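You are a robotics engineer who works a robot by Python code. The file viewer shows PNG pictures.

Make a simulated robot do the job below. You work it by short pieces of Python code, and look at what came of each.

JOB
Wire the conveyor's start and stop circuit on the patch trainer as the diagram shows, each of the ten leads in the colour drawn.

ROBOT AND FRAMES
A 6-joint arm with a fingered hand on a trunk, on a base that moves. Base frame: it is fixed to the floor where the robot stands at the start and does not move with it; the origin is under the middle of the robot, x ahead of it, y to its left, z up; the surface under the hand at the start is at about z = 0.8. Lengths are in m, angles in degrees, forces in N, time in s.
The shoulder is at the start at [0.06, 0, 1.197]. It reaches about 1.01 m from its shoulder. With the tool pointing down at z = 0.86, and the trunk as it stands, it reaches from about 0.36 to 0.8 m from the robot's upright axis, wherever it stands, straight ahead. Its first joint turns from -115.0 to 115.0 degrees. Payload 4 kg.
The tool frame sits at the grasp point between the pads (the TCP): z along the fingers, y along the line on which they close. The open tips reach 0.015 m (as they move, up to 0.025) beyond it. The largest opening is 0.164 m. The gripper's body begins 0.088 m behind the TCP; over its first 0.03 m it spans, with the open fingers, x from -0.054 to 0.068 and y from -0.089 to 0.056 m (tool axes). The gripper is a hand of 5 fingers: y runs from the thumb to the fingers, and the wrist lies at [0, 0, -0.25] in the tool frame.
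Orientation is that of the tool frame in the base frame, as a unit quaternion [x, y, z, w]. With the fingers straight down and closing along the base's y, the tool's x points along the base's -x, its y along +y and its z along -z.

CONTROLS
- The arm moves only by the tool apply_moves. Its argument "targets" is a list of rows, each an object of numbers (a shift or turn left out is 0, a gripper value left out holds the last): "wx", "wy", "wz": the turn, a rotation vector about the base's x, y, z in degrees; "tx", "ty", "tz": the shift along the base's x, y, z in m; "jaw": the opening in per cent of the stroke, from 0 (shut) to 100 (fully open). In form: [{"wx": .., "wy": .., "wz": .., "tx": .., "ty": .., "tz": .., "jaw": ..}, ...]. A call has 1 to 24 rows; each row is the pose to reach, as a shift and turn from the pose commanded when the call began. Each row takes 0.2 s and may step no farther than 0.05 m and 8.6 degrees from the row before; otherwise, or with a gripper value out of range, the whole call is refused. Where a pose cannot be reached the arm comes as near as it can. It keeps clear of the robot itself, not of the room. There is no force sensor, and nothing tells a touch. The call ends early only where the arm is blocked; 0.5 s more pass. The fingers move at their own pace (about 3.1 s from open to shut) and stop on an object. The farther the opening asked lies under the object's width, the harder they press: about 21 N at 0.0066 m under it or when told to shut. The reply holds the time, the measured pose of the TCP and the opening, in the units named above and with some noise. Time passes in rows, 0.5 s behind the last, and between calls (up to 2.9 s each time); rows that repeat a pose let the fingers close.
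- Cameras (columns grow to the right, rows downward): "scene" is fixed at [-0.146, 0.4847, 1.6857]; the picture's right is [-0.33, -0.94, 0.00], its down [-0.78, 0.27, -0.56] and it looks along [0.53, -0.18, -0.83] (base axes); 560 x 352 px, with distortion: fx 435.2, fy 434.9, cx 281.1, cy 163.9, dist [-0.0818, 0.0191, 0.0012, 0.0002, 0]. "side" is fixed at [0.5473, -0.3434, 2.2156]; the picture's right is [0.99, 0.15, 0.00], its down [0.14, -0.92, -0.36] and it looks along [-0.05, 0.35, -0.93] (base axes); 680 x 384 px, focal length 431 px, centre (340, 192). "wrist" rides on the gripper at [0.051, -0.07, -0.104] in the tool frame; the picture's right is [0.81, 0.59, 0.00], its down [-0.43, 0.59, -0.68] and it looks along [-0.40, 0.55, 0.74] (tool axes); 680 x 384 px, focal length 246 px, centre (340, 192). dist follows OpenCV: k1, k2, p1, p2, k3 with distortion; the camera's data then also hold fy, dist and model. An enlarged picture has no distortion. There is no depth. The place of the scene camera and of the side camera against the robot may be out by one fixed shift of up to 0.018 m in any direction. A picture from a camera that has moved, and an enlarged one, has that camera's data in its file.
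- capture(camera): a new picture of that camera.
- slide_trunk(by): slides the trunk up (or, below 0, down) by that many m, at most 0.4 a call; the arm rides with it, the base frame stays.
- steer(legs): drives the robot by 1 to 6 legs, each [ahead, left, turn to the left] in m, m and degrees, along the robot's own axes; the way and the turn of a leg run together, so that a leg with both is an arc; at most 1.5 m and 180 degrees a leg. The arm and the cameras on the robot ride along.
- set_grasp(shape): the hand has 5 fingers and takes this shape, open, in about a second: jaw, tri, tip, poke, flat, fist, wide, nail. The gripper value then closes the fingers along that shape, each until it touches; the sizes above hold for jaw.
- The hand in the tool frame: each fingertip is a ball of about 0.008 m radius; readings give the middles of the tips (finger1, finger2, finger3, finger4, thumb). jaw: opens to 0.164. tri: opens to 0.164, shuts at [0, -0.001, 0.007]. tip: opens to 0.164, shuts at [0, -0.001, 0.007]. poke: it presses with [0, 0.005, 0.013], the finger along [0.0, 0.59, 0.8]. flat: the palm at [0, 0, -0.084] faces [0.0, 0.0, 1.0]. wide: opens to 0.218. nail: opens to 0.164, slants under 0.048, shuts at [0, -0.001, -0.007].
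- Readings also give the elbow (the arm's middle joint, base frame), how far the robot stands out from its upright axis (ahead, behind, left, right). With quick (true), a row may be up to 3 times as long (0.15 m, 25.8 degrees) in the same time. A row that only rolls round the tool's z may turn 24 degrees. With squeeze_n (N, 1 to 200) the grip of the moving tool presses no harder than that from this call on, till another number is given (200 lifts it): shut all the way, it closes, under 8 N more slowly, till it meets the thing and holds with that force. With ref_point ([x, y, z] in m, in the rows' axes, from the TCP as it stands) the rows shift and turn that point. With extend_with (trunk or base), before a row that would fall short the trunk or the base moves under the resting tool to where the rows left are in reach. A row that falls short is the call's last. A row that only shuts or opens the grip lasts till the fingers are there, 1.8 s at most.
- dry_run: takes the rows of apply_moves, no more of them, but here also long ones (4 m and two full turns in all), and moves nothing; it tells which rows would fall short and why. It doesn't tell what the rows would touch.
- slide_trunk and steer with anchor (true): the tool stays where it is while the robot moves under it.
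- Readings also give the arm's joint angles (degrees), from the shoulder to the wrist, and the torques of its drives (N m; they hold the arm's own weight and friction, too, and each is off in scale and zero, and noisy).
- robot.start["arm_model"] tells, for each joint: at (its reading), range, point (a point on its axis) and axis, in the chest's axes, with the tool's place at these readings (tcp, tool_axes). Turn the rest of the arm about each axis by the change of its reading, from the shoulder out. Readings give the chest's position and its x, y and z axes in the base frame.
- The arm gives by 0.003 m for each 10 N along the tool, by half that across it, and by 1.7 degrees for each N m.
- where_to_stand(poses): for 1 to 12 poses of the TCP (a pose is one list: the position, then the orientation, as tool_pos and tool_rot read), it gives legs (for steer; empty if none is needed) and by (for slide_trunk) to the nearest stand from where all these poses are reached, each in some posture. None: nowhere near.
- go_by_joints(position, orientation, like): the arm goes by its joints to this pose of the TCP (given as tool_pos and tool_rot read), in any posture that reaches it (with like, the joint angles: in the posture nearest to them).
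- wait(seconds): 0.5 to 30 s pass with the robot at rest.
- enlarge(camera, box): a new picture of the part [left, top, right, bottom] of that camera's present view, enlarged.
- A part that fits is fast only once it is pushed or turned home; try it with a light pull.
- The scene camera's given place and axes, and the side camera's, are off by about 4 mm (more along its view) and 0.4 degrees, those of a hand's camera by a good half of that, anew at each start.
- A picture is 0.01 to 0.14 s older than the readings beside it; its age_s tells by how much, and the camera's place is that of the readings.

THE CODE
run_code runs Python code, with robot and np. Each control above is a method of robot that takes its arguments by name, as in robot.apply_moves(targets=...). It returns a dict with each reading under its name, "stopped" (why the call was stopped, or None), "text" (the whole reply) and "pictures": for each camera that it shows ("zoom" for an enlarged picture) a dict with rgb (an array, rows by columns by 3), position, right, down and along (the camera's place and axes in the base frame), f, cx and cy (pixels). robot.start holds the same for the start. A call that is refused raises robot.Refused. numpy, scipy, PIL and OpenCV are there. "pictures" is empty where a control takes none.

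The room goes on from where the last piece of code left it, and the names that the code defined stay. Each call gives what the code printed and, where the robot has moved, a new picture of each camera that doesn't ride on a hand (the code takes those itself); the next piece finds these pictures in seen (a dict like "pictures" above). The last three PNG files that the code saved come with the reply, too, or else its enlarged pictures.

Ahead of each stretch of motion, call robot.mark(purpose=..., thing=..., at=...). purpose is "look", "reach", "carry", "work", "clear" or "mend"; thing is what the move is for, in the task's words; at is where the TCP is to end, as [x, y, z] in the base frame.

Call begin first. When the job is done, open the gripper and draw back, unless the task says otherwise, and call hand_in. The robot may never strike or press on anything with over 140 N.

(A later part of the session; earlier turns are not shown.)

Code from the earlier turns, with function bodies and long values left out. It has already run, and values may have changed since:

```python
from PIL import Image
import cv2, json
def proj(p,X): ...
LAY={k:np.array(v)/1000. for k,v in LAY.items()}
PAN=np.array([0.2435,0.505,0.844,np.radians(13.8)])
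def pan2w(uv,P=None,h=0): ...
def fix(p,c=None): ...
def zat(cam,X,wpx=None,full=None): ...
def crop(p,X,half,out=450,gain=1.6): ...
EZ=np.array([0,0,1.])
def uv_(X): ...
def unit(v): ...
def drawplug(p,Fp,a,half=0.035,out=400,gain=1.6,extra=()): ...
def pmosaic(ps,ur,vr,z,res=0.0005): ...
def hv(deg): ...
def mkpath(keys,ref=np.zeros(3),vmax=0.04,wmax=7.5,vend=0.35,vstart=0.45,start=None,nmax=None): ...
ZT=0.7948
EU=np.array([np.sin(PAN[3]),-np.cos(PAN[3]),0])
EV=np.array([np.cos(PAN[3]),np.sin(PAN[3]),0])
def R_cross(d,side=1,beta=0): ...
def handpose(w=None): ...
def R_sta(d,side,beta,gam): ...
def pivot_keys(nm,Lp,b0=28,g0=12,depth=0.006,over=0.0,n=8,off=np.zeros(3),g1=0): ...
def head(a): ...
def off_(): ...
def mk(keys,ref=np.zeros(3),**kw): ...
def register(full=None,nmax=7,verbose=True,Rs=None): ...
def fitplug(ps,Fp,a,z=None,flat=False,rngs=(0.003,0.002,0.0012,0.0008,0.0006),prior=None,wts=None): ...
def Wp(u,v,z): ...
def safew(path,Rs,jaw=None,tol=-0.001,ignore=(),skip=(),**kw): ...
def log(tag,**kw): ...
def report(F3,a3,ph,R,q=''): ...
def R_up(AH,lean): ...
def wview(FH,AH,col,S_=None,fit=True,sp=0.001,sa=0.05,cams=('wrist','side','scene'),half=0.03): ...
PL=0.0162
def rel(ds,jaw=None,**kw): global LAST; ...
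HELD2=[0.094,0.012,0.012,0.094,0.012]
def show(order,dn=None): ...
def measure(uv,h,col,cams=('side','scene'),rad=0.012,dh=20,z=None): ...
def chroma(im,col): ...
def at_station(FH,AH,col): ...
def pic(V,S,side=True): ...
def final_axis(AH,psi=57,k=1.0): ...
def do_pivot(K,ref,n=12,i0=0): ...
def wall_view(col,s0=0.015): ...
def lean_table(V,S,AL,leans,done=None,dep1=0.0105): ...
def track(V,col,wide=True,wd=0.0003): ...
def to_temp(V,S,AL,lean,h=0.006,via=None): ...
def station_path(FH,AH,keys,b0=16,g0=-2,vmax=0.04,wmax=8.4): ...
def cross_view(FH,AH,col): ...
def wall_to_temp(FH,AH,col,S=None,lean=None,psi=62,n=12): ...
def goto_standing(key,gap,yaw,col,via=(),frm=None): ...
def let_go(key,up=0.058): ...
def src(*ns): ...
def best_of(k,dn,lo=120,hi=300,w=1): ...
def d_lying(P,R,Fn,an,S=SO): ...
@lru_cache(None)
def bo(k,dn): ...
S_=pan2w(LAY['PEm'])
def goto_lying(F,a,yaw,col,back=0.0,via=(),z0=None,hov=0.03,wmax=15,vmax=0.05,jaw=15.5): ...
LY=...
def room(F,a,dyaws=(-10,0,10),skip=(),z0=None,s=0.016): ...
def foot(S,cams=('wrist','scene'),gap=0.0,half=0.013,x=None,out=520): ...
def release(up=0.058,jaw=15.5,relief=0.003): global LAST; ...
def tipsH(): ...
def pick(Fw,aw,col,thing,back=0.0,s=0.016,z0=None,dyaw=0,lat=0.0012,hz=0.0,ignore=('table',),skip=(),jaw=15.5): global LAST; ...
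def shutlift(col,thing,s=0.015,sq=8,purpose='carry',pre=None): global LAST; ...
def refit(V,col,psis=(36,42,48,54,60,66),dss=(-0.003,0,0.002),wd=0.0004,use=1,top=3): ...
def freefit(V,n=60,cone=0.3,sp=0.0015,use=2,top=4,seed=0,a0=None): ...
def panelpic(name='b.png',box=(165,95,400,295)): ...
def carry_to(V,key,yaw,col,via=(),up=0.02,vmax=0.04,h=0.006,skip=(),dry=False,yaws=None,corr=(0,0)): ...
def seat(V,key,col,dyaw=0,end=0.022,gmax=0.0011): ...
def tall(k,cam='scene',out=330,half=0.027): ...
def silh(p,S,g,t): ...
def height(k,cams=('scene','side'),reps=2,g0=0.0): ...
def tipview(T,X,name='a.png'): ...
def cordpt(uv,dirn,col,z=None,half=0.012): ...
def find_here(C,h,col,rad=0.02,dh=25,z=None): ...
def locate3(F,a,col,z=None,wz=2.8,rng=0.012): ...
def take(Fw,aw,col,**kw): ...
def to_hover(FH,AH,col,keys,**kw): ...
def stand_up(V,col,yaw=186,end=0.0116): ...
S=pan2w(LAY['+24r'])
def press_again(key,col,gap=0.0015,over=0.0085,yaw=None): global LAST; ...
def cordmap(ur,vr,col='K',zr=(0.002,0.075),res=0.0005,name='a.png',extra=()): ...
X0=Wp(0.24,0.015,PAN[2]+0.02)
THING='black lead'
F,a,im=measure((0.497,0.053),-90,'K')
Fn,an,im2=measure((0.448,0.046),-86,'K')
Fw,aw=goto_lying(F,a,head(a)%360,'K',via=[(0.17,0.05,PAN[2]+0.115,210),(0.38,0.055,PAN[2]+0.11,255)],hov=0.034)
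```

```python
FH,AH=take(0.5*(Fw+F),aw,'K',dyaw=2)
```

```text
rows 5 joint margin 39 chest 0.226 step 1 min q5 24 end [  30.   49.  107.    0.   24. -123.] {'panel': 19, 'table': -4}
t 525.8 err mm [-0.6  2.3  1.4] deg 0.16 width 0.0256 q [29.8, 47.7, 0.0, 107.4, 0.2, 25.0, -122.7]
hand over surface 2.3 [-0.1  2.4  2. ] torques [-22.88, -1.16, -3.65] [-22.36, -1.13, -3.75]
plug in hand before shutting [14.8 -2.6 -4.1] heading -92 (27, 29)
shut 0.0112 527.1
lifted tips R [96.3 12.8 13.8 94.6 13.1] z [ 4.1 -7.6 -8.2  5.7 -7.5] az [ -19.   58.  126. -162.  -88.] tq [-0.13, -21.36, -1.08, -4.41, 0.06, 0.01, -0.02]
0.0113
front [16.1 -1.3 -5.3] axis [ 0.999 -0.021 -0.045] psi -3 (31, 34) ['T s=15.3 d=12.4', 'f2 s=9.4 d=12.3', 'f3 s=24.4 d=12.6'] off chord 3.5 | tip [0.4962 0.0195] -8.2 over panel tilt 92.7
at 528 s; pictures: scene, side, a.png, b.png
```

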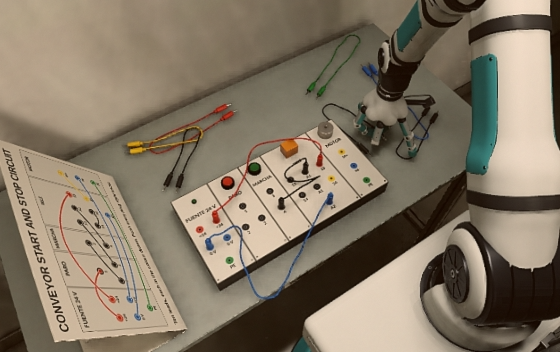

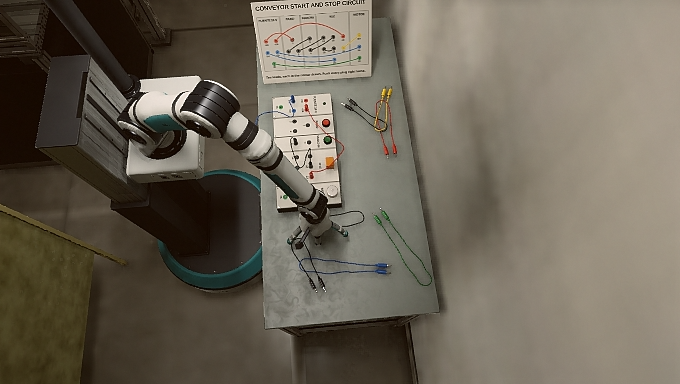

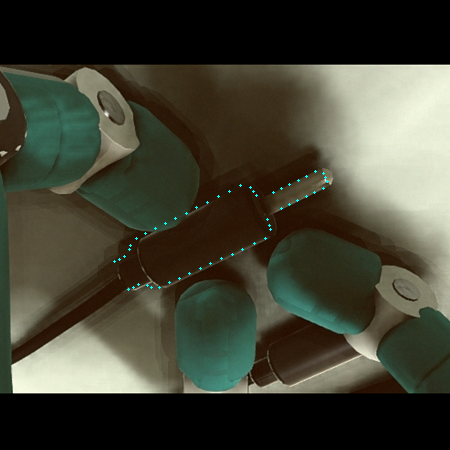

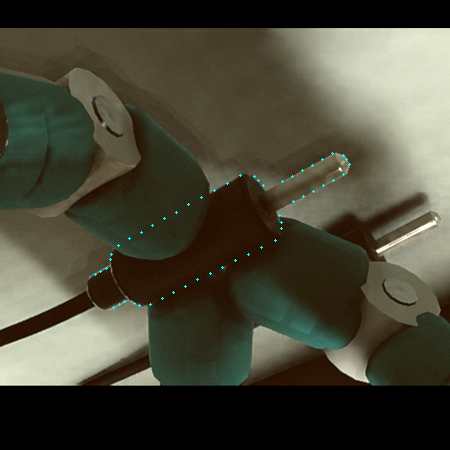

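```python
robot.mark(purpose='carry',thing=THING+': lift its loose end away from the wall',at=list(map(float,Wp(0.522,0.195,ZT+0.405))))
keys=[(Wp(u,v,ZT+z),R_cross(hv(h),1,b)) for u,v,z,h,b in [(0.50,0.08,0.15,265,1),(0.505,0.13,0.29,250,4),(0.517,0.18,0.365,238,8),(0.522,0.195,0.405,232,10)]]
def hang_tip(col,guess,name='a.png',half=0.07):
    ims=[]
    for c in ('scene','side'):
        p=fix(zat(c,guess,150)); im,M=crop(p,guess,half,500,1.4)
        for z in np.arange(0,0.1,0.02):
            X=guess.copy(); X[2]=ZT+z; q=M@np.r_[proj(p,X),1]; cv2.drawMarker(im,(int(q[0]),int(q[1])),(0,255,255),cv2.MARKER_CROSS,7,1)
        ims.append(im)
    Image.fromarray(np.hstack(ims)).save(name)
if safew(mk(keys,vmax=0.033,wmax=8,vend=0.15,vstart=0.4),HELD2,jaw=0,squeeze_n=9):
    FH,AH,im=cross_view(FH,AH,'K'); hang_tip('K',Wp(0.537,0.214,ZT+0.04))
```

```text
rows 15 joint margin 13 chest 0.237 step 5 min q5 28 end [ 24.  26.  77.  -2.  68. -76.] {}
t 531.6 err mm [-0.4  1.1 -0.2] deg 0.41 width 0.0114 q [24.4, 25.3, 0.0, 76.8, -2.7, 68.3, -75.9]
front [16.1 -1.2 -5.3] axis [ 0.998 -0.032 -0.052] psi -3 (32, 32) ['T s=15.2 d=12.7', 'f2 s=8.0 d=11.2', 'f3 s=23.4 d=11.7'] off chord 3.4 | tip [0.5041 0.1675] 358.3 over panel tilt 83.2
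at 536 s; pictures: scene, side, a.png
```

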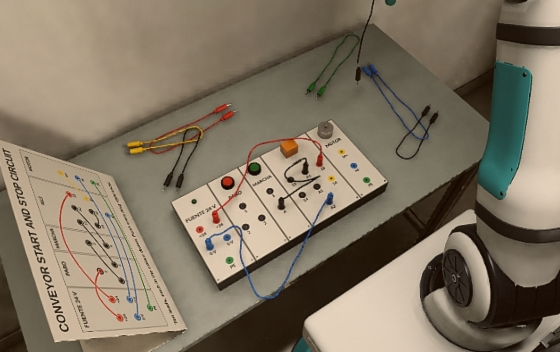

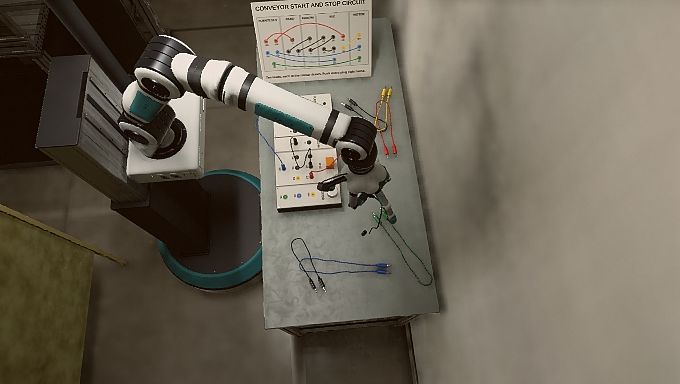

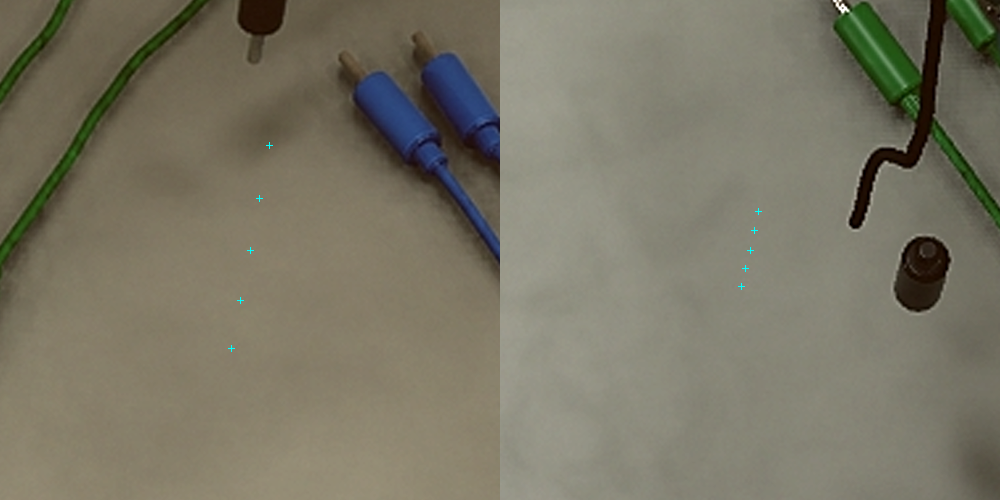

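```python
def blob(p,box,col,tip=False):
    I=np.asarray(p['rgb']).astype(np.float32)
    m=((I.max(2)<0.5*np.median(I.max(2)))&(I[...,1]<I[...,0]*1.15)&(I[...,2]<I[...,0]*1.2)) if col=='K' else chroma(np.asarray(p['rgb']),col)>0.5
    k=int(p['f']*0.008/1.2)|1; m=cv2.morphologyEx(m.astype(np.uint8),cv2.MORPH_OPEN,cv2.getStructuringElement(cv2.MORPH_ELLIPSE,(k,k)))
    n,lab,st,ce=cv2.connectedComponentsWithStats(m)
    if n<2: return None
    u0=proj(p,box); i=1+np.argmin(np.linalg.norm(ce[1:]-u0,axis=1)); return ce[i]
def ray(p,u): return unit(p['along']+p['right']*(u[0]-p['cx'])/p['f']+p['down']*(u[1]-p['cy'])/p['f'])
def hang_mean(guess,col,n=8):
    us={'scene':[],'side':[]}; ps={}
    for i in range(n):
        for c in us:
            p=fix(zat(c,guess,130)); u=blob(p,guess,col); ps[c]=p
            if u is not None: us[c].append(u)
    A=np.zeros((3,3)); b=np.zeros(3)
    for c in us:
        U=np.array(us[c]); print(c,np.round(U.T).astype(int).tolist()); d=ray(ps[c],0.5*(U.max(0)+U.min(0))); M=np.eye(3)-np.outer(d,d); A+=M; b+=M@ps[c]['position']
    X=np.linalg.solve(A,b); print('body middle',np.round(uv_(X)[:2],3),'%.3f over table'%(X[2]-ZT)); Image.fromarray(np.hstack([ps['scene']['rgb'][:350],ps['side']['rgb'][:350]])).save('a.png'); return X
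Xh=hang_mean(Wp(0.545,0.23,ZT+0.07),'K')
```

```text
scene [[298, 309, 300, 279, 265, 276, 296, 292], [120, 150, 193, 203, 180, 119, 73, 105]]
side [[364, 414, 450, 425, 354, 300, 309, 350], [188, 217, 251, 259, 221, 163, 148, 193]]
body middle [0.559 0.245] 0.086 over table
at 547 s; pictures: a.png
```

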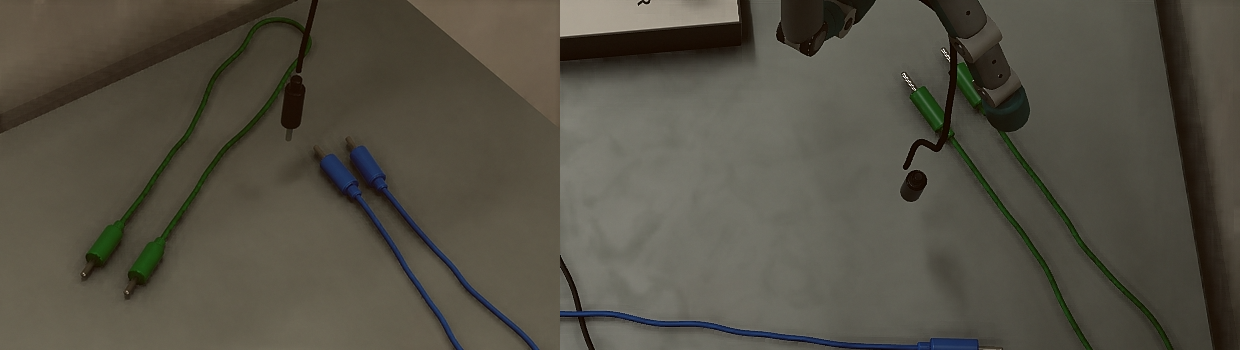

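```python
robot.mark(purpose='carry',thing=THING+': lay its loose end on free table',at=list(map(float,Wp(0.468,0.095,ZT+0.275))))
p1=mk([(Wp(0.495,0.16,ZT+0.366),R_cross(hv(232),1,10)),(Wp(0.492,0.156,ZT+0.353),R_cross(hv(232),1,10))],vmax=0.014,vend=0.3,vstart=0.3)
o=off_(); p2=mkpath([(Wp(0.490,0.150,ZT+0.341)-o,R_cross(hv(232),1,10))],vmax=0.0025,vend=1,vstart=1,start=p1[-1])
p3=mkpath([(Wp(0.482,0.125,ZT+0.325)-o,R_cross(hv(230),1,10)),(Wp(0.470,0.095,ZT+0.275)-o,R_cross(hv(223),1,9))],vmax=0.02,vend=0.4,vstart=0.4,start=p2[-1])
if safew(p1+p2+p3,HELD2,jaw=0):
    e=robot.enlarge(camera='scene',box=[290,50,440,160])['pictures']['zoom']['rgb']; e2=robot.enlarge(camera='side',box=[280,175,430,290])['pictures']['zoom']['rgb']
    Image.fromarray(np.hstack([e[:350],e2[:350]])).save('a.png')
```

```text
rows 21 joint margin 14 chest 0.225 step 3 min q5 46 end [ 23.  16. 110.  -5.  46. -63.] {}
t 553.6 err mm [-0.1 -0.9  0.4] deg 0.51 width 0.0112 q [23.4, 15.3, 0.0, 110.0, -4.5, 46.3, -63.7]
at 554 s; pictures: scene, side, a.png
```

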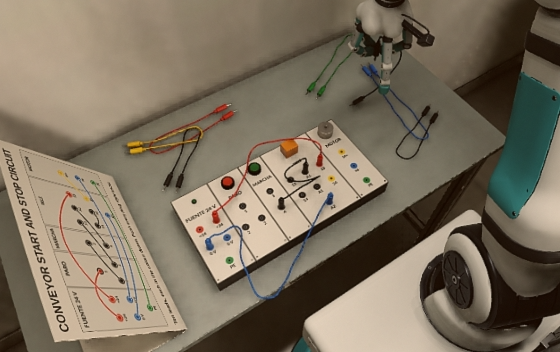

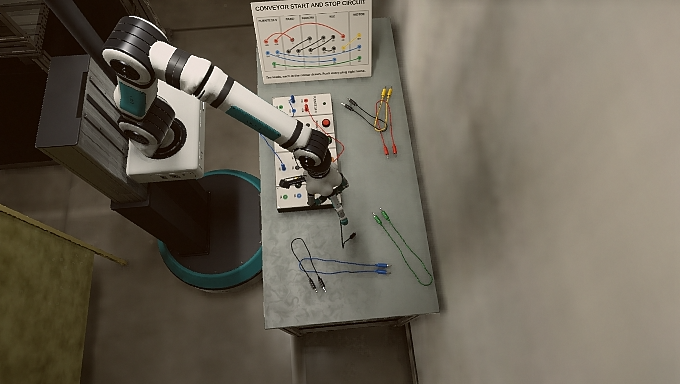

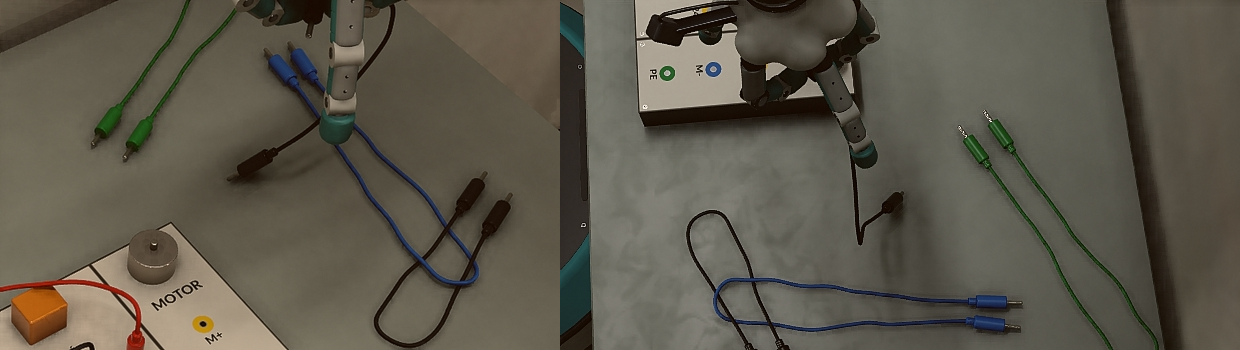

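```python
path,K,ref=station_path(FH,AH,[(0.44,0.02,ZT+0.265,210,9),(0.44,-0.045,ZT+0.225,196,9),(0.465,-0.064,ZT+0.145,186,10),(0.48,-0.066,0.885,182,11)],vmax=0.03)
if safew(path,HELD2,jaw=0,squeeze_n=8):
    FH,AH,im,x=at_station(FH,AH,'K'); Image.fromarray(im).save('b.png')
    e2=robot.enlarge(camera='side',box=[270,175,420,290])['pictures']['zoom']['rgb']; Image.fromarray(e2).save('a.png')
```

```text
rows 15 joint margin 9 chest 0.112 step 35 min q5 12 end [ 24.  33. 138. -85.  14.  60.] {'panel': 7, 'table': 4}
t 557.2 err mm [-0.6 -0.7 -1.4] deg 0.63 width 0.0112 q [24.2, 32.3, 0.0, 137.8, -83.4, 13.6, 57.8]
front [15.8 -1.5 -4.3] axis [ 0.999 -0.027 -0.032] psi -2 (28, 31) ['T s=14.9 d=12.6', 'f2 s=7.5 d=10.9', 'f3 s=22.4 d=12.1'] off chord 3.9 | tip [ 0.4206 -0.0694] -9.0 over panel tilt 76.1
no sockets seen
tip [ 0.4206 -0.0694] 9.0 under the top
at 557 s; pictures: scene, side, b.png, a.png
```

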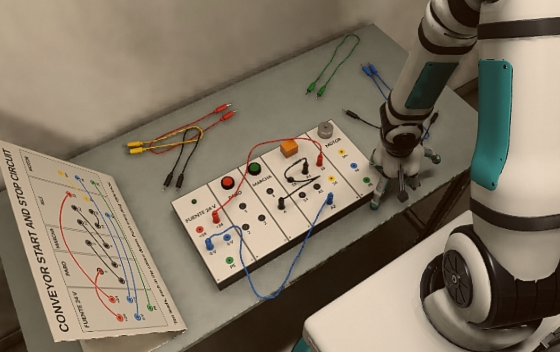

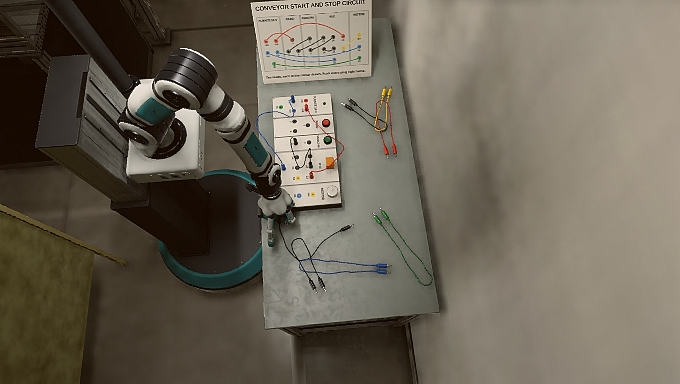

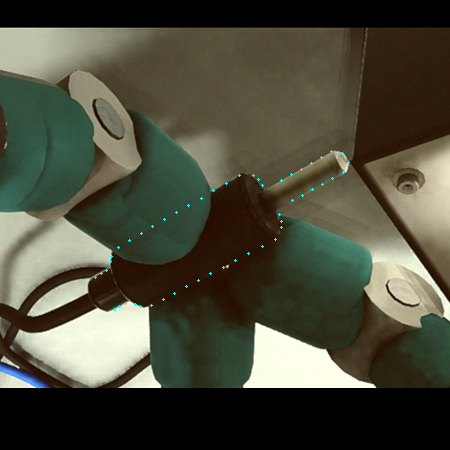

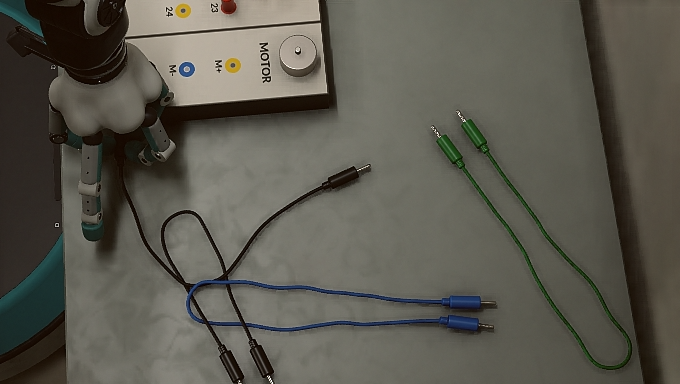

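```python
V=wall_to_temp(FH,AH,'K')
AL=final_axis(V['AH'],62)
for k in ('24','M-','M+','A1l'):
    print(k); lean_table(V,S_,AL,[170,180,190,200,215,230],done=[k,'A2'])
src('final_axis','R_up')
```

```text
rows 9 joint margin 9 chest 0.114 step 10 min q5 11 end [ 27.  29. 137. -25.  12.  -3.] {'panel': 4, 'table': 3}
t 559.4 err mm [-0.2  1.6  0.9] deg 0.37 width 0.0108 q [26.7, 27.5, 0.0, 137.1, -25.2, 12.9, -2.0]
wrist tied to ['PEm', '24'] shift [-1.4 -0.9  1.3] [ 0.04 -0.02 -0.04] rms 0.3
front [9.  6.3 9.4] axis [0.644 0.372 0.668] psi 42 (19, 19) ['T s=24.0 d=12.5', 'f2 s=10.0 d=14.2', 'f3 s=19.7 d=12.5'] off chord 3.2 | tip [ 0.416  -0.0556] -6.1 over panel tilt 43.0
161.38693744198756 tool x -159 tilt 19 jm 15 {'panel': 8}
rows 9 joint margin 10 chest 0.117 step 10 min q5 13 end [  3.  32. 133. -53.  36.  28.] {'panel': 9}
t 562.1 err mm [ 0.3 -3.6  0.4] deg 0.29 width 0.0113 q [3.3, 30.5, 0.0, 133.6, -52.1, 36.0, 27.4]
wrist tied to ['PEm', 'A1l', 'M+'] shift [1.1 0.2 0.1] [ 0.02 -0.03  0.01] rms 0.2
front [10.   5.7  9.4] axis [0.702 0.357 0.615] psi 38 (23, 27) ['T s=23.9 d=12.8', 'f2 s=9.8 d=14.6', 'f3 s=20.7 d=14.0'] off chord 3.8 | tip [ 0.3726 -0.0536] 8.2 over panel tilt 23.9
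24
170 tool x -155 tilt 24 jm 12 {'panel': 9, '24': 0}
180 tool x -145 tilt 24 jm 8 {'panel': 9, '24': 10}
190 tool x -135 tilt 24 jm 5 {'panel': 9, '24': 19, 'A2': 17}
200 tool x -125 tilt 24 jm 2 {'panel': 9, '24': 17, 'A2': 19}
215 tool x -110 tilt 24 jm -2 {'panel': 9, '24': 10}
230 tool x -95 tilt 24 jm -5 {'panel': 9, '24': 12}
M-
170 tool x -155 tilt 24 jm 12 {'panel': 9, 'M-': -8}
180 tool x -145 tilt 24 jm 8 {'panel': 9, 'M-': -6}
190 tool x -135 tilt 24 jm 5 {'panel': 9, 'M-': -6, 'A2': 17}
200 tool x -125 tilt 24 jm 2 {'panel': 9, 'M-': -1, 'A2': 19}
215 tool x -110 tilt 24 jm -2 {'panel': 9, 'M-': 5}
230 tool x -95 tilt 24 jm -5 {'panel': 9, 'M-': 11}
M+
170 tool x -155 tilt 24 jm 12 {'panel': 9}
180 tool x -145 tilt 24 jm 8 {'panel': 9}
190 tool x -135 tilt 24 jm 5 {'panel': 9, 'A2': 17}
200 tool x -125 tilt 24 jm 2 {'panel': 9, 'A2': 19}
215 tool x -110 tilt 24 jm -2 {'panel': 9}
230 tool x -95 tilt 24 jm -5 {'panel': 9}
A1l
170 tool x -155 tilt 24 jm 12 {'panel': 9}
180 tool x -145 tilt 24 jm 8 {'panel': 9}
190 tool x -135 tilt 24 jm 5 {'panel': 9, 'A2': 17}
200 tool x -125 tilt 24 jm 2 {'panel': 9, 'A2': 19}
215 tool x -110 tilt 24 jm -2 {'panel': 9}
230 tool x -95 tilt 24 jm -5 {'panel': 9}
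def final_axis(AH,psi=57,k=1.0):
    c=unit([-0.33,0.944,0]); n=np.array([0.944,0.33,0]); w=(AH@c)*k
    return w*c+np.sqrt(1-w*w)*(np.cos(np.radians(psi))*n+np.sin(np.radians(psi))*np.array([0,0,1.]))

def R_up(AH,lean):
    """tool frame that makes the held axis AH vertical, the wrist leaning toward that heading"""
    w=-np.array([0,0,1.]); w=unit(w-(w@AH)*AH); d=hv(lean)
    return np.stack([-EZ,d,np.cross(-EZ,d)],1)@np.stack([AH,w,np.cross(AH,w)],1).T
at 562 s; pictures: scene, side, a.png
```

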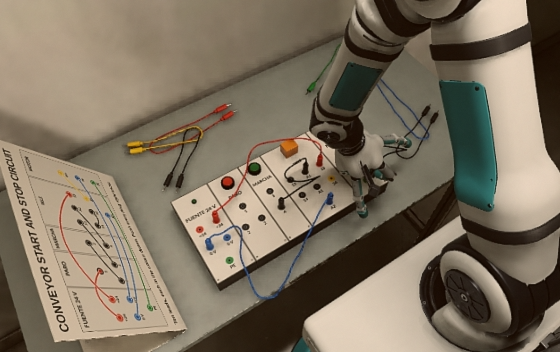

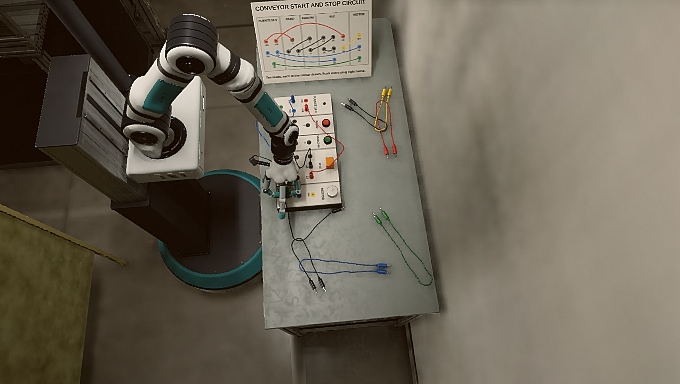

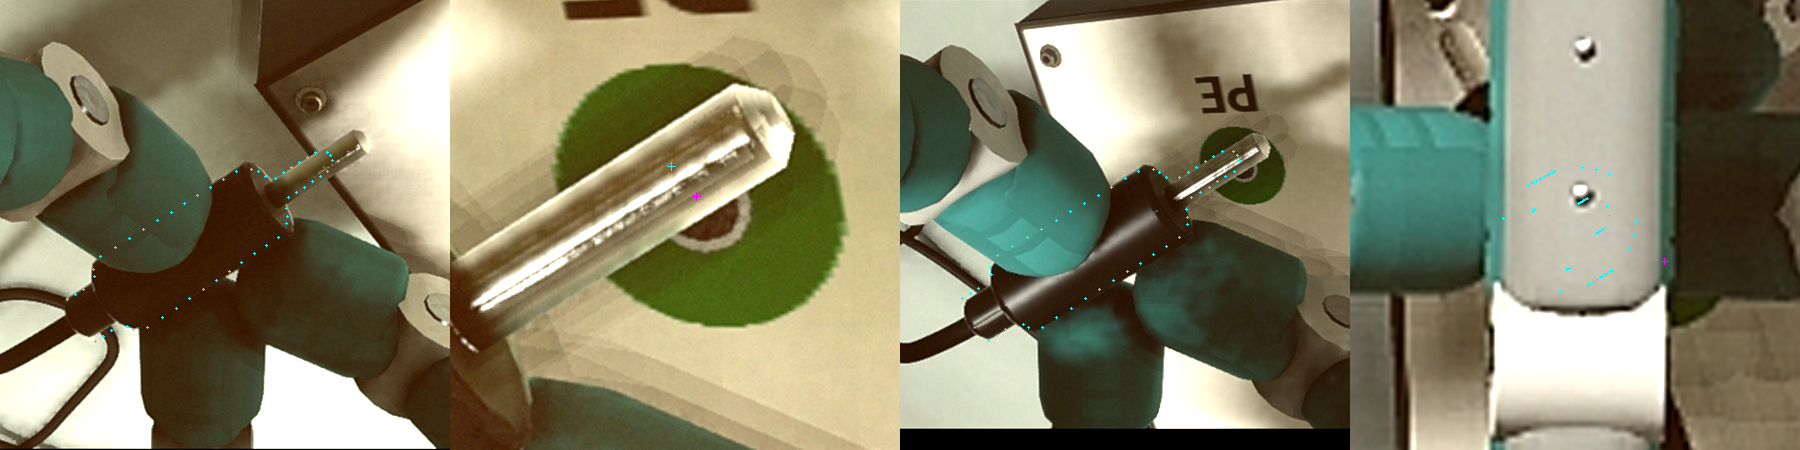

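```python
log('now'); Vw=wview(np.array([0.016,-0.001,-0.002]),unit([1,0,0.05]),'K',fit=False); ph,R=Vw['ph'],Vw['R']; out=[]
for z in (-0.005,-0.002,0.001):
  for az in (-0.1,0.1,0.3):
    for s in (0.014,0.018):
        pr=lambda F,a:np.array([(R[:,1]@(F-0.016*a-ph)+0.0012)/0.001])
        F,A,q=fitplug(Vw['L'][:1],ph+R@np.array([s,-0.001,z+az*0.016]),R@unit([1,0,az]),rngs=(0.003,0.002,0.0012,0.0008,0.0005),prior=pr); out.append((q[0],F,A,q))
out.sort(key=lambda x:-x[0])
for o_ in out[:5]: report(o_[1],o_[2],ph,R,o_[3])
Vw.update(F=out[0][1],a=out[0][2]); Image.fromarray(np.hstack([drawplug(p,Vw['F'],Vw['a'],0.04,450,2.2) for p in Vw['L']])).save('a.png')
e2=robot.enlarge(camera='side',box=[270,175,420,290])['pictures']['zoom']['rgb']; Image.fromarray(e2).save('b.png'); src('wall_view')
```

```text
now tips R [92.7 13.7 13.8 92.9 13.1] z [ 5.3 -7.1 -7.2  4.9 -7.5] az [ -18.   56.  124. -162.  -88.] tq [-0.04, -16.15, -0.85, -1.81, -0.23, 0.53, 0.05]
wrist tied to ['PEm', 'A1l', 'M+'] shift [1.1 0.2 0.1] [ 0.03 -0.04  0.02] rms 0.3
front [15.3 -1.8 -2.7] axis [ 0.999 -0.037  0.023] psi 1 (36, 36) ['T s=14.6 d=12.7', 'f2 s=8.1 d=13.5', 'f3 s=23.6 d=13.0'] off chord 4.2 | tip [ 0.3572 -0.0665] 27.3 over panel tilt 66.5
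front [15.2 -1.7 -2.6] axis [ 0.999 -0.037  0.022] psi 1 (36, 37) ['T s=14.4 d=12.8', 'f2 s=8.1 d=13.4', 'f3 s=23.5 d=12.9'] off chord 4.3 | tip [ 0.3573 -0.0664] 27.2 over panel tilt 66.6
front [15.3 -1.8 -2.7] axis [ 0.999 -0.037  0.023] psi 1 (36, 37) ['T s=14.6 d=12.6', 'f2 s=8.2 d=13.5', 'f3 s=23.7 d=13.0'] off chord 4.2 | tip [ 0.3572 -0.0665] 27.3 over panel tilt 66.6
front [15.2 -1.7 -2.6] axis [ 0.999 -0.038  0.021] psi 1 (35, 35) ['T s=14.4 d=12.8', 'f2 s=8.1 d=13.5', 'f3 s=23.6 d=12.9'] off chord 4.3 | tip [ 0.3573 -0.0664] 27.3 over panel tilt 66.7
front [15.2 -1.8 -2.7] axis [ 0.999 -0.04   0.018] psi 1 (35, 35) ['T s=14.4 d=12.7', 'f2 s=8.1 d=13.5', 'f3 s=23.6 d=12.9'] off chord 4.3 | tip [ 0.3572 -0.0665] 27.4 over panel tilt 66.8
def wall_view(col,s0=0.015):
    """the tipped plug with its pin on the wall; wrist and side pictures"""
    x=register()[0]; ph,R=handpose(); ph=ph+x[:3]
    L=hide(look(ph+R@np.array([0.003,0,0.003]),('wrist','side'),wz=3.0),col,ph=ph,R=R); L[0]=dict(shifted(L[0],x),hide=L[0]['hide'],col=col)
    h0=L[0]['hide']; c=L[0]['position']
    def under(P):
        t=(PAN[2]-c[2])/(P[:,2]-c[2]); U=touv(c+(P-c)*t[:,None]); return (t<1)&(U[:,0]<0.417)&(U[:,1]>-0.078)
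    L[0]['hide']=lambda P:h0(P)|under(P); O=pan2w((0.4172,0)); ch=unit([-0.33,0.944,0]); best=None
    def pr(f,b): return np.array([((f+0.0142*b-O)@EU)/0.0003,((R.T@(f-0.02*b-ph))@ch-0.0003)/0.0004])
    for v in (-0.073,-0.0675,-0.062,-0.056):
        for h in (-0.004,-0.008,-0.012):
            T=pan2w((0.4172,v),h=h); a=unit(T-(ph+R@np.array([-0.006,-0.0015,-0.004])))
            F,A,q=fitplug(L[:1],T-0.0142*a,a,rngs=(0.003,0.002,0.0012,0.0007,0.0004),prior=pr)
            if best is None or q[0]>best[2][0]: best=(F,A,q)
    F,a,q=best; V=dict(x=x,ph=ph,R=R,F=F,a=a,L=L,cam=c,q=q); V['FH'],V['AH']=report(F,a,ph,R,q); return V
at 562 s; pictures: a.png, b.png
```

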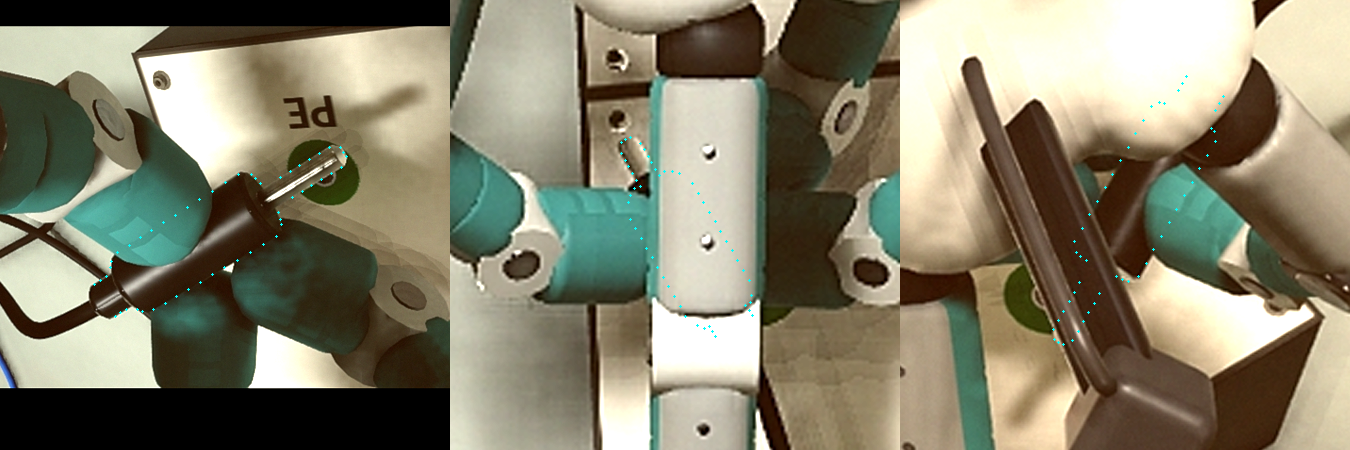

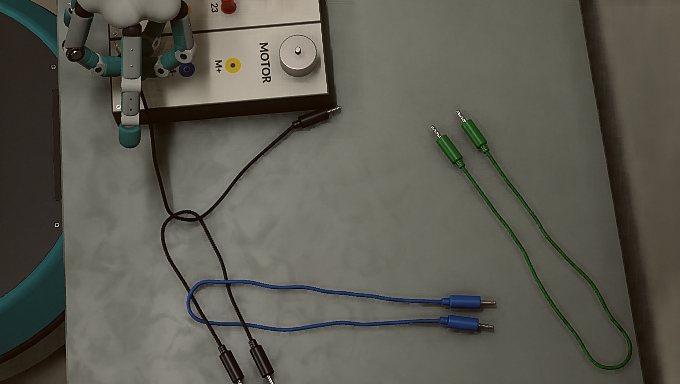

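```python
FH,AH=R.T@(Vw['F']-ph),R.T@Vw['a']
def station_path(FH,AH,keys,b0=16,g0=-2,vmax=0.04,wmax=8.4,purpose='carry'):
    s_=float(FH[0]-0.0003); ref=FH-s_*AH; K=pivot_keys('NR',s_+PL+0.001,b0=b0,g0=g0,n=19,depth=sta_depth(ref))
    keys=[(Wp(u,v,z),R_cross(hv(h),1,b)) for u,v,z,h,b in keys]+[(K[0][0]+0.02*EU+0.008*EZ-0.002*EV,R_sta(hv(181),1,b0-1,g0)),(K[0][0]+0.005*EU,K[0][1])]
    robot.mark(purpose=purpose,thing=THING,at=list(map(float,K[0][0])))
    return mk(keys,ref,vmax=vmax,wmax=wmax,vend=0.2,vstart=0.4),K,ref
def sta_depth(ref): return 0.0082+max(-0.001,ref[2]+0.0055)
path,K,ref=station_path(FH,AH,[(0.42,-0.062,PAN[2]+0.042,194,19),(0.462,-0.068,PAN[2]+0.03,184,15)],vmax=0.022,wmax=6,purpose='mend')
if safew(path,HELD2,jaw=0,squeeze_n=8):
    FH,AH,im,x=at_station(FH,AH,'K'); log('station')
    ph,R=handpose(); Tp=ph+R@(FH+PL*AH); p=fix(zat('side',Tp)); p2=fix(zat('scene',Tp))
    Image.fromarray(np.hstack([im,drawplug(p,ph+R@FH,R@AH,0.03,450,2.0),drawplug(p2,ph+R@FH,R@AH,0.03,450,2.0)])).save('a.png')
```

```text
rows 10 joint margin 4 chest 0.108 step 17 min q5 13 end [ 24.  33. 138. -87.  14.  63.] {'panel': 4, 'table': 2}
t 564.5 err mm [-0.3  1.3 -1.8] deg 0.35 width 0.0114 q [23.6, 32.7, 0.0, 137.6, -85.9, 14.1, 61.5]
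front [14.6 -1.3 -2.5] axis [ 0.999 -0.046 -0.006] psi -0 (29, 31) ['T s=13.6 d=13.4', 'f2 s=7.5 d=13.2', 'f3 s=23.0 d=12.7'] off chord 5.0 | tip [ 0.4238 -0.0657] -12.9 over panel tilt 73.9
no sockets seen
tip [ 0.4238 -0.0657] 12.9 under the top
station tips R [92.7 13.7 13.8 92.9 13.1] z [ 5.3 -7.1 -7.2  4.9 -7.5] az [ -18.   56.  124. -162.  -88.] tq [-0.08, -16.5, -1.22, -1.55, -0.01, 0.19, -0.03]
at 565 s; pictures: scene, side, a.png
```

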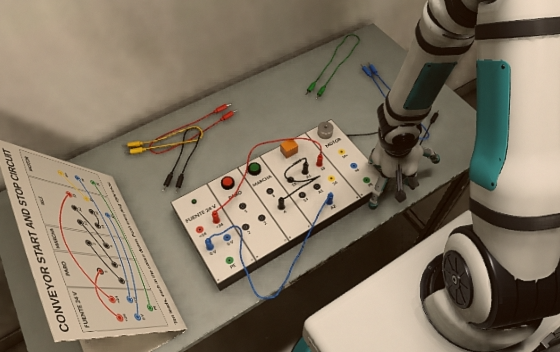

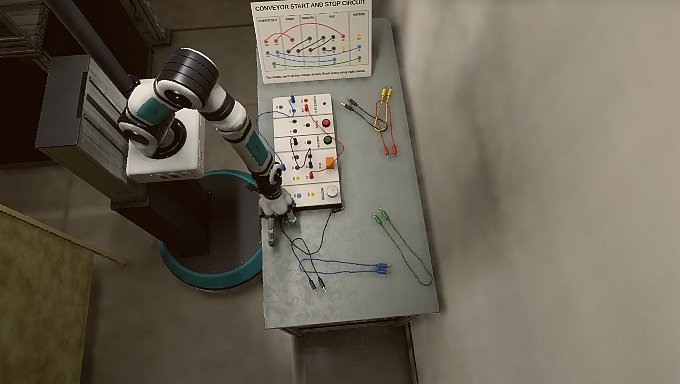

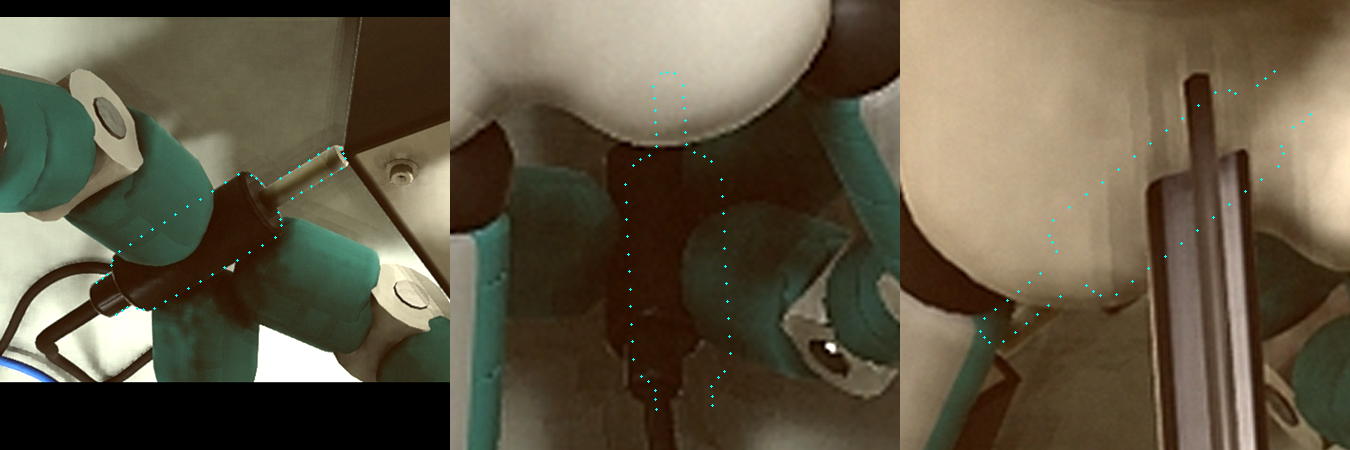

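```python
P=Wp(0.391,-0.059,PAN[2]+0.0003); robot.mark(purpose='mend',thing=THING+': press the plug deeper into the fingers',at=list(map(float,P)))
ph,R=handpose(); Rr=R_cross(hv(184),1,0)
keys=[(ph+0.014*EZ+0.002*EU,R_cross(hv(181),1,11)),(Wp(0.43,-0.063,PAN[2]+0.02),R_cross(hv(183),1,4)),(P+0.012*EZ+0.003*EU,Rr),(P+0.007*EZ,Rr)]
if safew(mk(keys,vmax=0.018,wmax=5,vend=0.25),HELD2,jaw=0):
    x,_=register(); ph,R=handpose(); d=(P-(ph+x[:3])); print(np.round(d*1000,1))
    rel([d*0.45,d*0.75,d],jaw=0,squeeze_n=4); log('pressed'); ph,R=handpose(); print('hand over panel %.1f'%((ph[2]+x[2]-PAN[2])*1000))
    FH,AH,im=cross_view(np.array([0.015,-0.0015,-0.0055]),np.array([1.,0,0]),'K'); Image.fromarray(im).save('a.png')
```

```text
rows 8 joint margin 11 chest 0.120 step 27 min q5 13 end [ 24.  30. 136.   0.  14. -28.] {'panel': 3, 'table': 8}
t 566.6 err mm [1.9 0.9 2.4] deg 0.32 width 0.0112 q [23.5, 28.8, 0.0, 136.2, 0.9, 15.0, -28.6]
wrist tied to ['13'] shift [ 0.1 -0.5 -0.5] [-0.01  0.01 -0.01] rms 0.0
[ 0.7 -3.3 -8.6]
t 567.7 width 0.0123 
pressed tips R [98.2 13.8 12.2 97.8 12.7] z [ 2.2 -7.4 -7.9  3.4 -9.4] az [ -18.   55.  128. -162.  -90.] tq [0.72, -14.82, -1.54, -1.77, -0.19, -0.35, 0.13]
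hand over panel 1.8
front [15.1 -1.6 -3.7] axis [ 1.    -0.022 -0.017] psi -1 (24, 25) ['T s=14.9 d=12.9', 'f2 s=7.3 d=13.3', 'f3 s=22.8 d=11.6'] off chord 5.3 | tip [ 0.3595 -0.0622] 6.4 over panel tilt 91.2
at 568 s; pictures: scene, side, a.png
```

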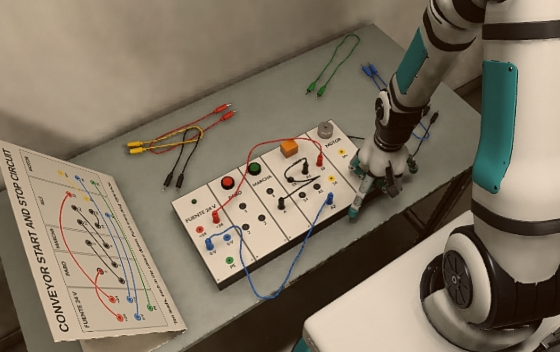

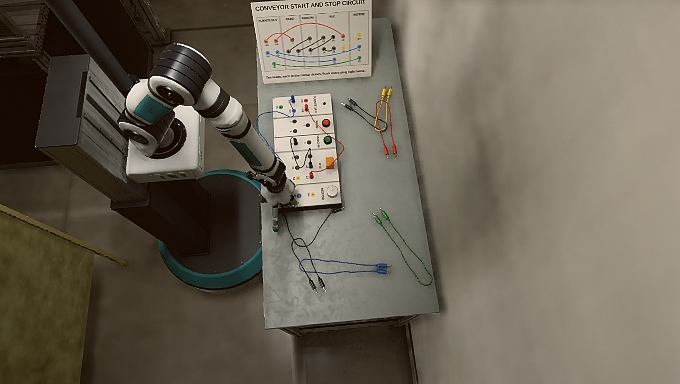

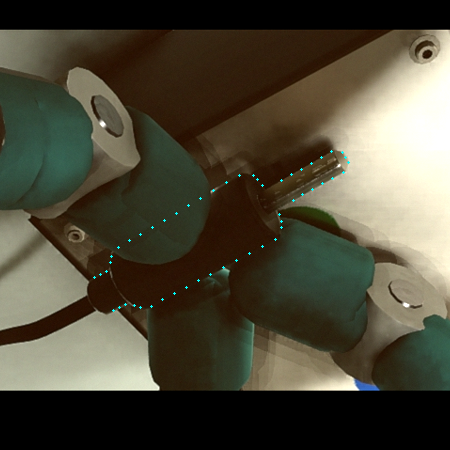

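```python
LAST=robot.apply_moves(targets=[dict(jaw=12.5),dict(tz=-0.0012,jaw=12.5)],squeeze_n=3); log('open'); ph,R=handpose(); print('hand over panel %.1f'%((ph[2]+x[2]-PAN[2])*1000))
im0=zat('wrist',ph,240)['rgb']; Image.fromarray(im0).save('b.png')
LAST=robot.apply_moves(targets=[{'jaw':0}],squeeze_n=3); log('shut'); print(LAST['gripper_width'])
FH,AH,im=cross_view(np.array([0.015,-0.0015,-0.0055]),np.array([1.,0,0]),'K'); Image.fromarray(im).save('a.png')
```

```text
open tips R [107.1  17.   17.5 106.9  17.9] z [-1.7 -7.9 -8.5 -2.1 -8.4] az [ -18.   54.  127. -162.  -89.] tq [0.57, -15.47, -1.18, -1.36, -0.06, -0.03, 0.02]
hand over panel -1.4
shut tips R [117.9  15.   14.3 118.2  14.1] z [-10.2  -7.5  -7.5 -11.6  -7.1] az [ -18.   54.  124. -162.  -93.] tq [0.07, -14.37, -1.31, -1.25, 0.13, 0.07, 0.01]
0.0123
front [17.6 -1.2 -6.6] axis [ 1.    -0.009 -0.004] psi -0 (26, 28) ['T s=18.3 d=13.1', 'f2 s=8.9 d=13.3', 'f3 s=25.7 d=12.8'] off chord 0.8 | tip [ 0.3595 -0.0628] 7.5 over panel tilt 90.4
at 570 s; pictures: scene, side, b.png, a.png
```

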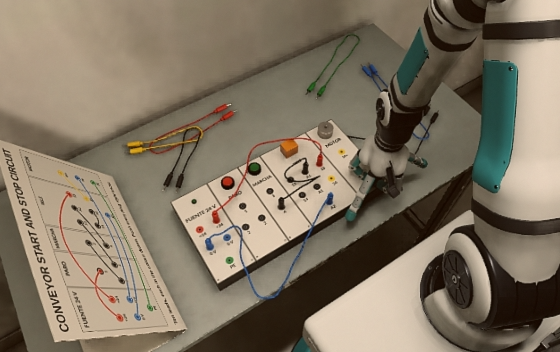

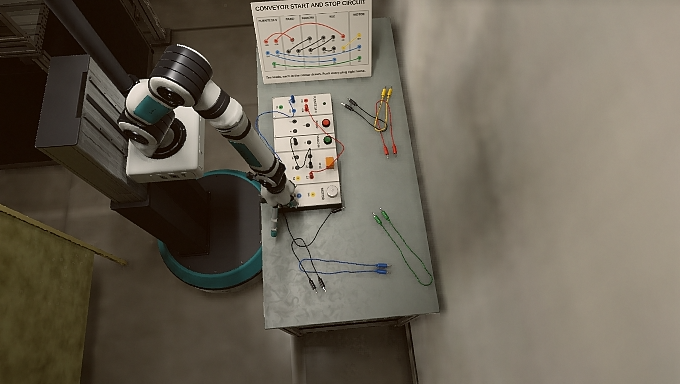

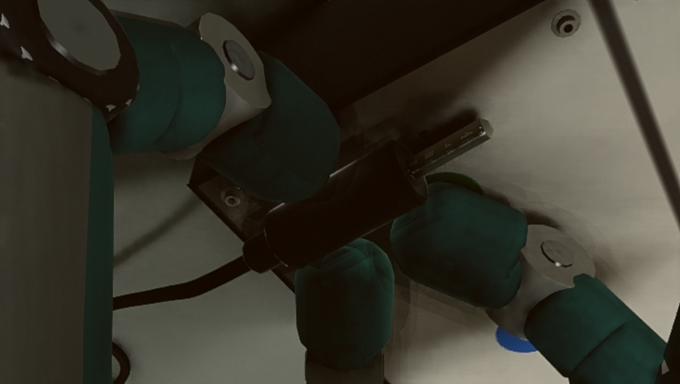

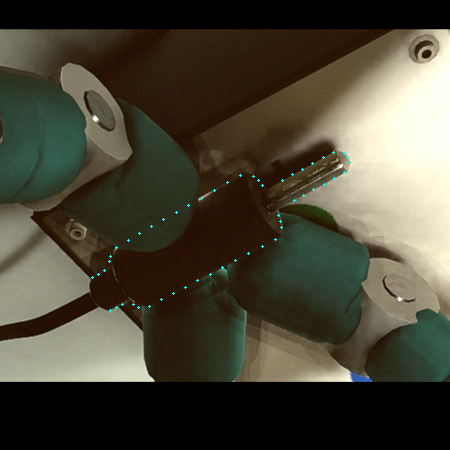

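```python
def wall_to_temp(FH,AH,col,S=None,lean=None,psi=62,n=12,toolx=201,extra=0.0018):
    S=pan2w(LAY['PEm']) if S is None else S
    s_=float(FH[0]-0.0003); ref=FH-s_*AH; d0=sta_depth(ref)-min(0,AH[2])*0.018; K=pivot_keys('NR',s_+PL+0.001,b0=16,g0=-2,n=19,depth=0.0075)
    K=[(P-(1-min(1,i/(n-1)))*((d0-0.0075)*EZ+extra*EU),R) for i,(P,R) in enumerate(K)]
    if not do_pivot(K,ref,n): return None
    V=wall_view(col); im0=drawplug(V['L'][0],V['F'],V['a'],0.036,450,2.5); Image.fromarray(im0).save('a.png'); ps=np.degrees(np.arcsin(V['AH'][2]))
    if LAST['gripper_width']<0.004 or V['q'][0]<15 or not 35<ps<62 or abs(V['AH'][1])>0.24: print('look first'); return V
    AL=final_axis(V['AH'],psi)
    if lean is None: lean=head(R_up(AL,190)[:,0])%360; lean=190+(toolx-lean)
    lean_table(V,S,AL,[lean])
    if to_temp(V,S,AL,lean):
        V=track(V,col); Image.fromarray(np.hstack([im0,pic(V,S)])).save('a.png')
    return V
def to_hover(FH,AH,col,keys,toolx=201,**kw):
    path,K,ref=station_path(FH,AH,keys,**kw)
    if not safew(path,HELD2,jaw=0,squeeze_n=8): raise RuntimeError('path not run')
    F2,A2,im,x=at_station(FH,AH,col); Image.fromarray(im).save('b.png'); ph,R=handpose(); T=uv_(ph+x[:3]+R@(F2+PL*A2))
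    if not(LAST['gripper_width']>0.009 and np.linalg.norm(F2-FH)<0.003 and F2[2]<-0.004 and abs(A2[2])<0.12 and 0.418<T[0]<0.425 and -0.073<T[1]<-0.063 and 0.003<PAN[2]-T[2]<0.012):
        print('look first'); return dict(FH=F2,AH=A2)
    return wall_to_temp(F2,A2,col,toolx=toolx)
V=to_hover(FH,AH,'K',[(0.392,-0.06,PAN[2]+0.009,184,0),(0.425,-0.065,PAN[2]+0.024,183,6),(0.462,-0.068,PAN[2]+0.021,182,13)],vmax=0.018,wmax=5)
```

```text
rows 9 joint margin 10 chest 0.114 step 22 min q5 13 end [ 24.  33. 137. -85.  14.  60.] {'panel': 2, 'table': 2}
t 572.2 err mm [-0.2 -0.  -3.1] deg 0.57 width 0.0123 q [24.0, 32.7, 0.0, 137.4, -83.6, 14.2, 58.5]
front [17.3 -0.8 -7.1] axis [ 0.999 -0.032 -0.038] psi -2 (30, 34) ['T s=16.5 d=13.1', 'f2 s=9.8 d=11.3', 'f3 s=25.8 d=11.5'] off chord 1.5 | tip [ 0.4206 -0.0677] -7.8 over panel tilt 75.9
no sockets seen
tip [ 0.4206 -0.0677] 7.8 under the top
rows 9 joint margin 9 chest 0.115 step 11 min q5 11 end [ 27.  29. 136. -25.  12.  -3.] {'panel': 2, 'table': 1}
t 574.6 err mm [0.2 0.7 0.4] deg 0.27 width 0.0112 q [27.3, 28.0, 0.0, 137.1, -23.3, 12.2, -4.7]
wrist tied to ['PEm', '24'] shift [-0.9 -1.8  0.2] [ 0.04 -0.01 -0.08] rms 0.3
front [ 9.3 -0.4  6.6] axis [0.632 0.012 0.775] psi 51 (24, 24) ['T s=17.5 d=11.3', 'f2 s=11.8 d=13.9', 'f3 s=22.2 d=12.0'] off chord -1.8 | tip [ 0.4161 -0.0689] -7.8 over panel tilt 33.2
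205.5799763079921 tool x -159 tilt 10 jm 1 {'panel': 7, 'table': 3}
rows 10 joint margin -1 chest 0.090 step 26 min q5 12 end [   3.   28.  147. -111.   28.   84.] {'panel': 10, 'table': 19}
NOT RUN
at 575 s; pictures: scene, side, b.png, a.png
```

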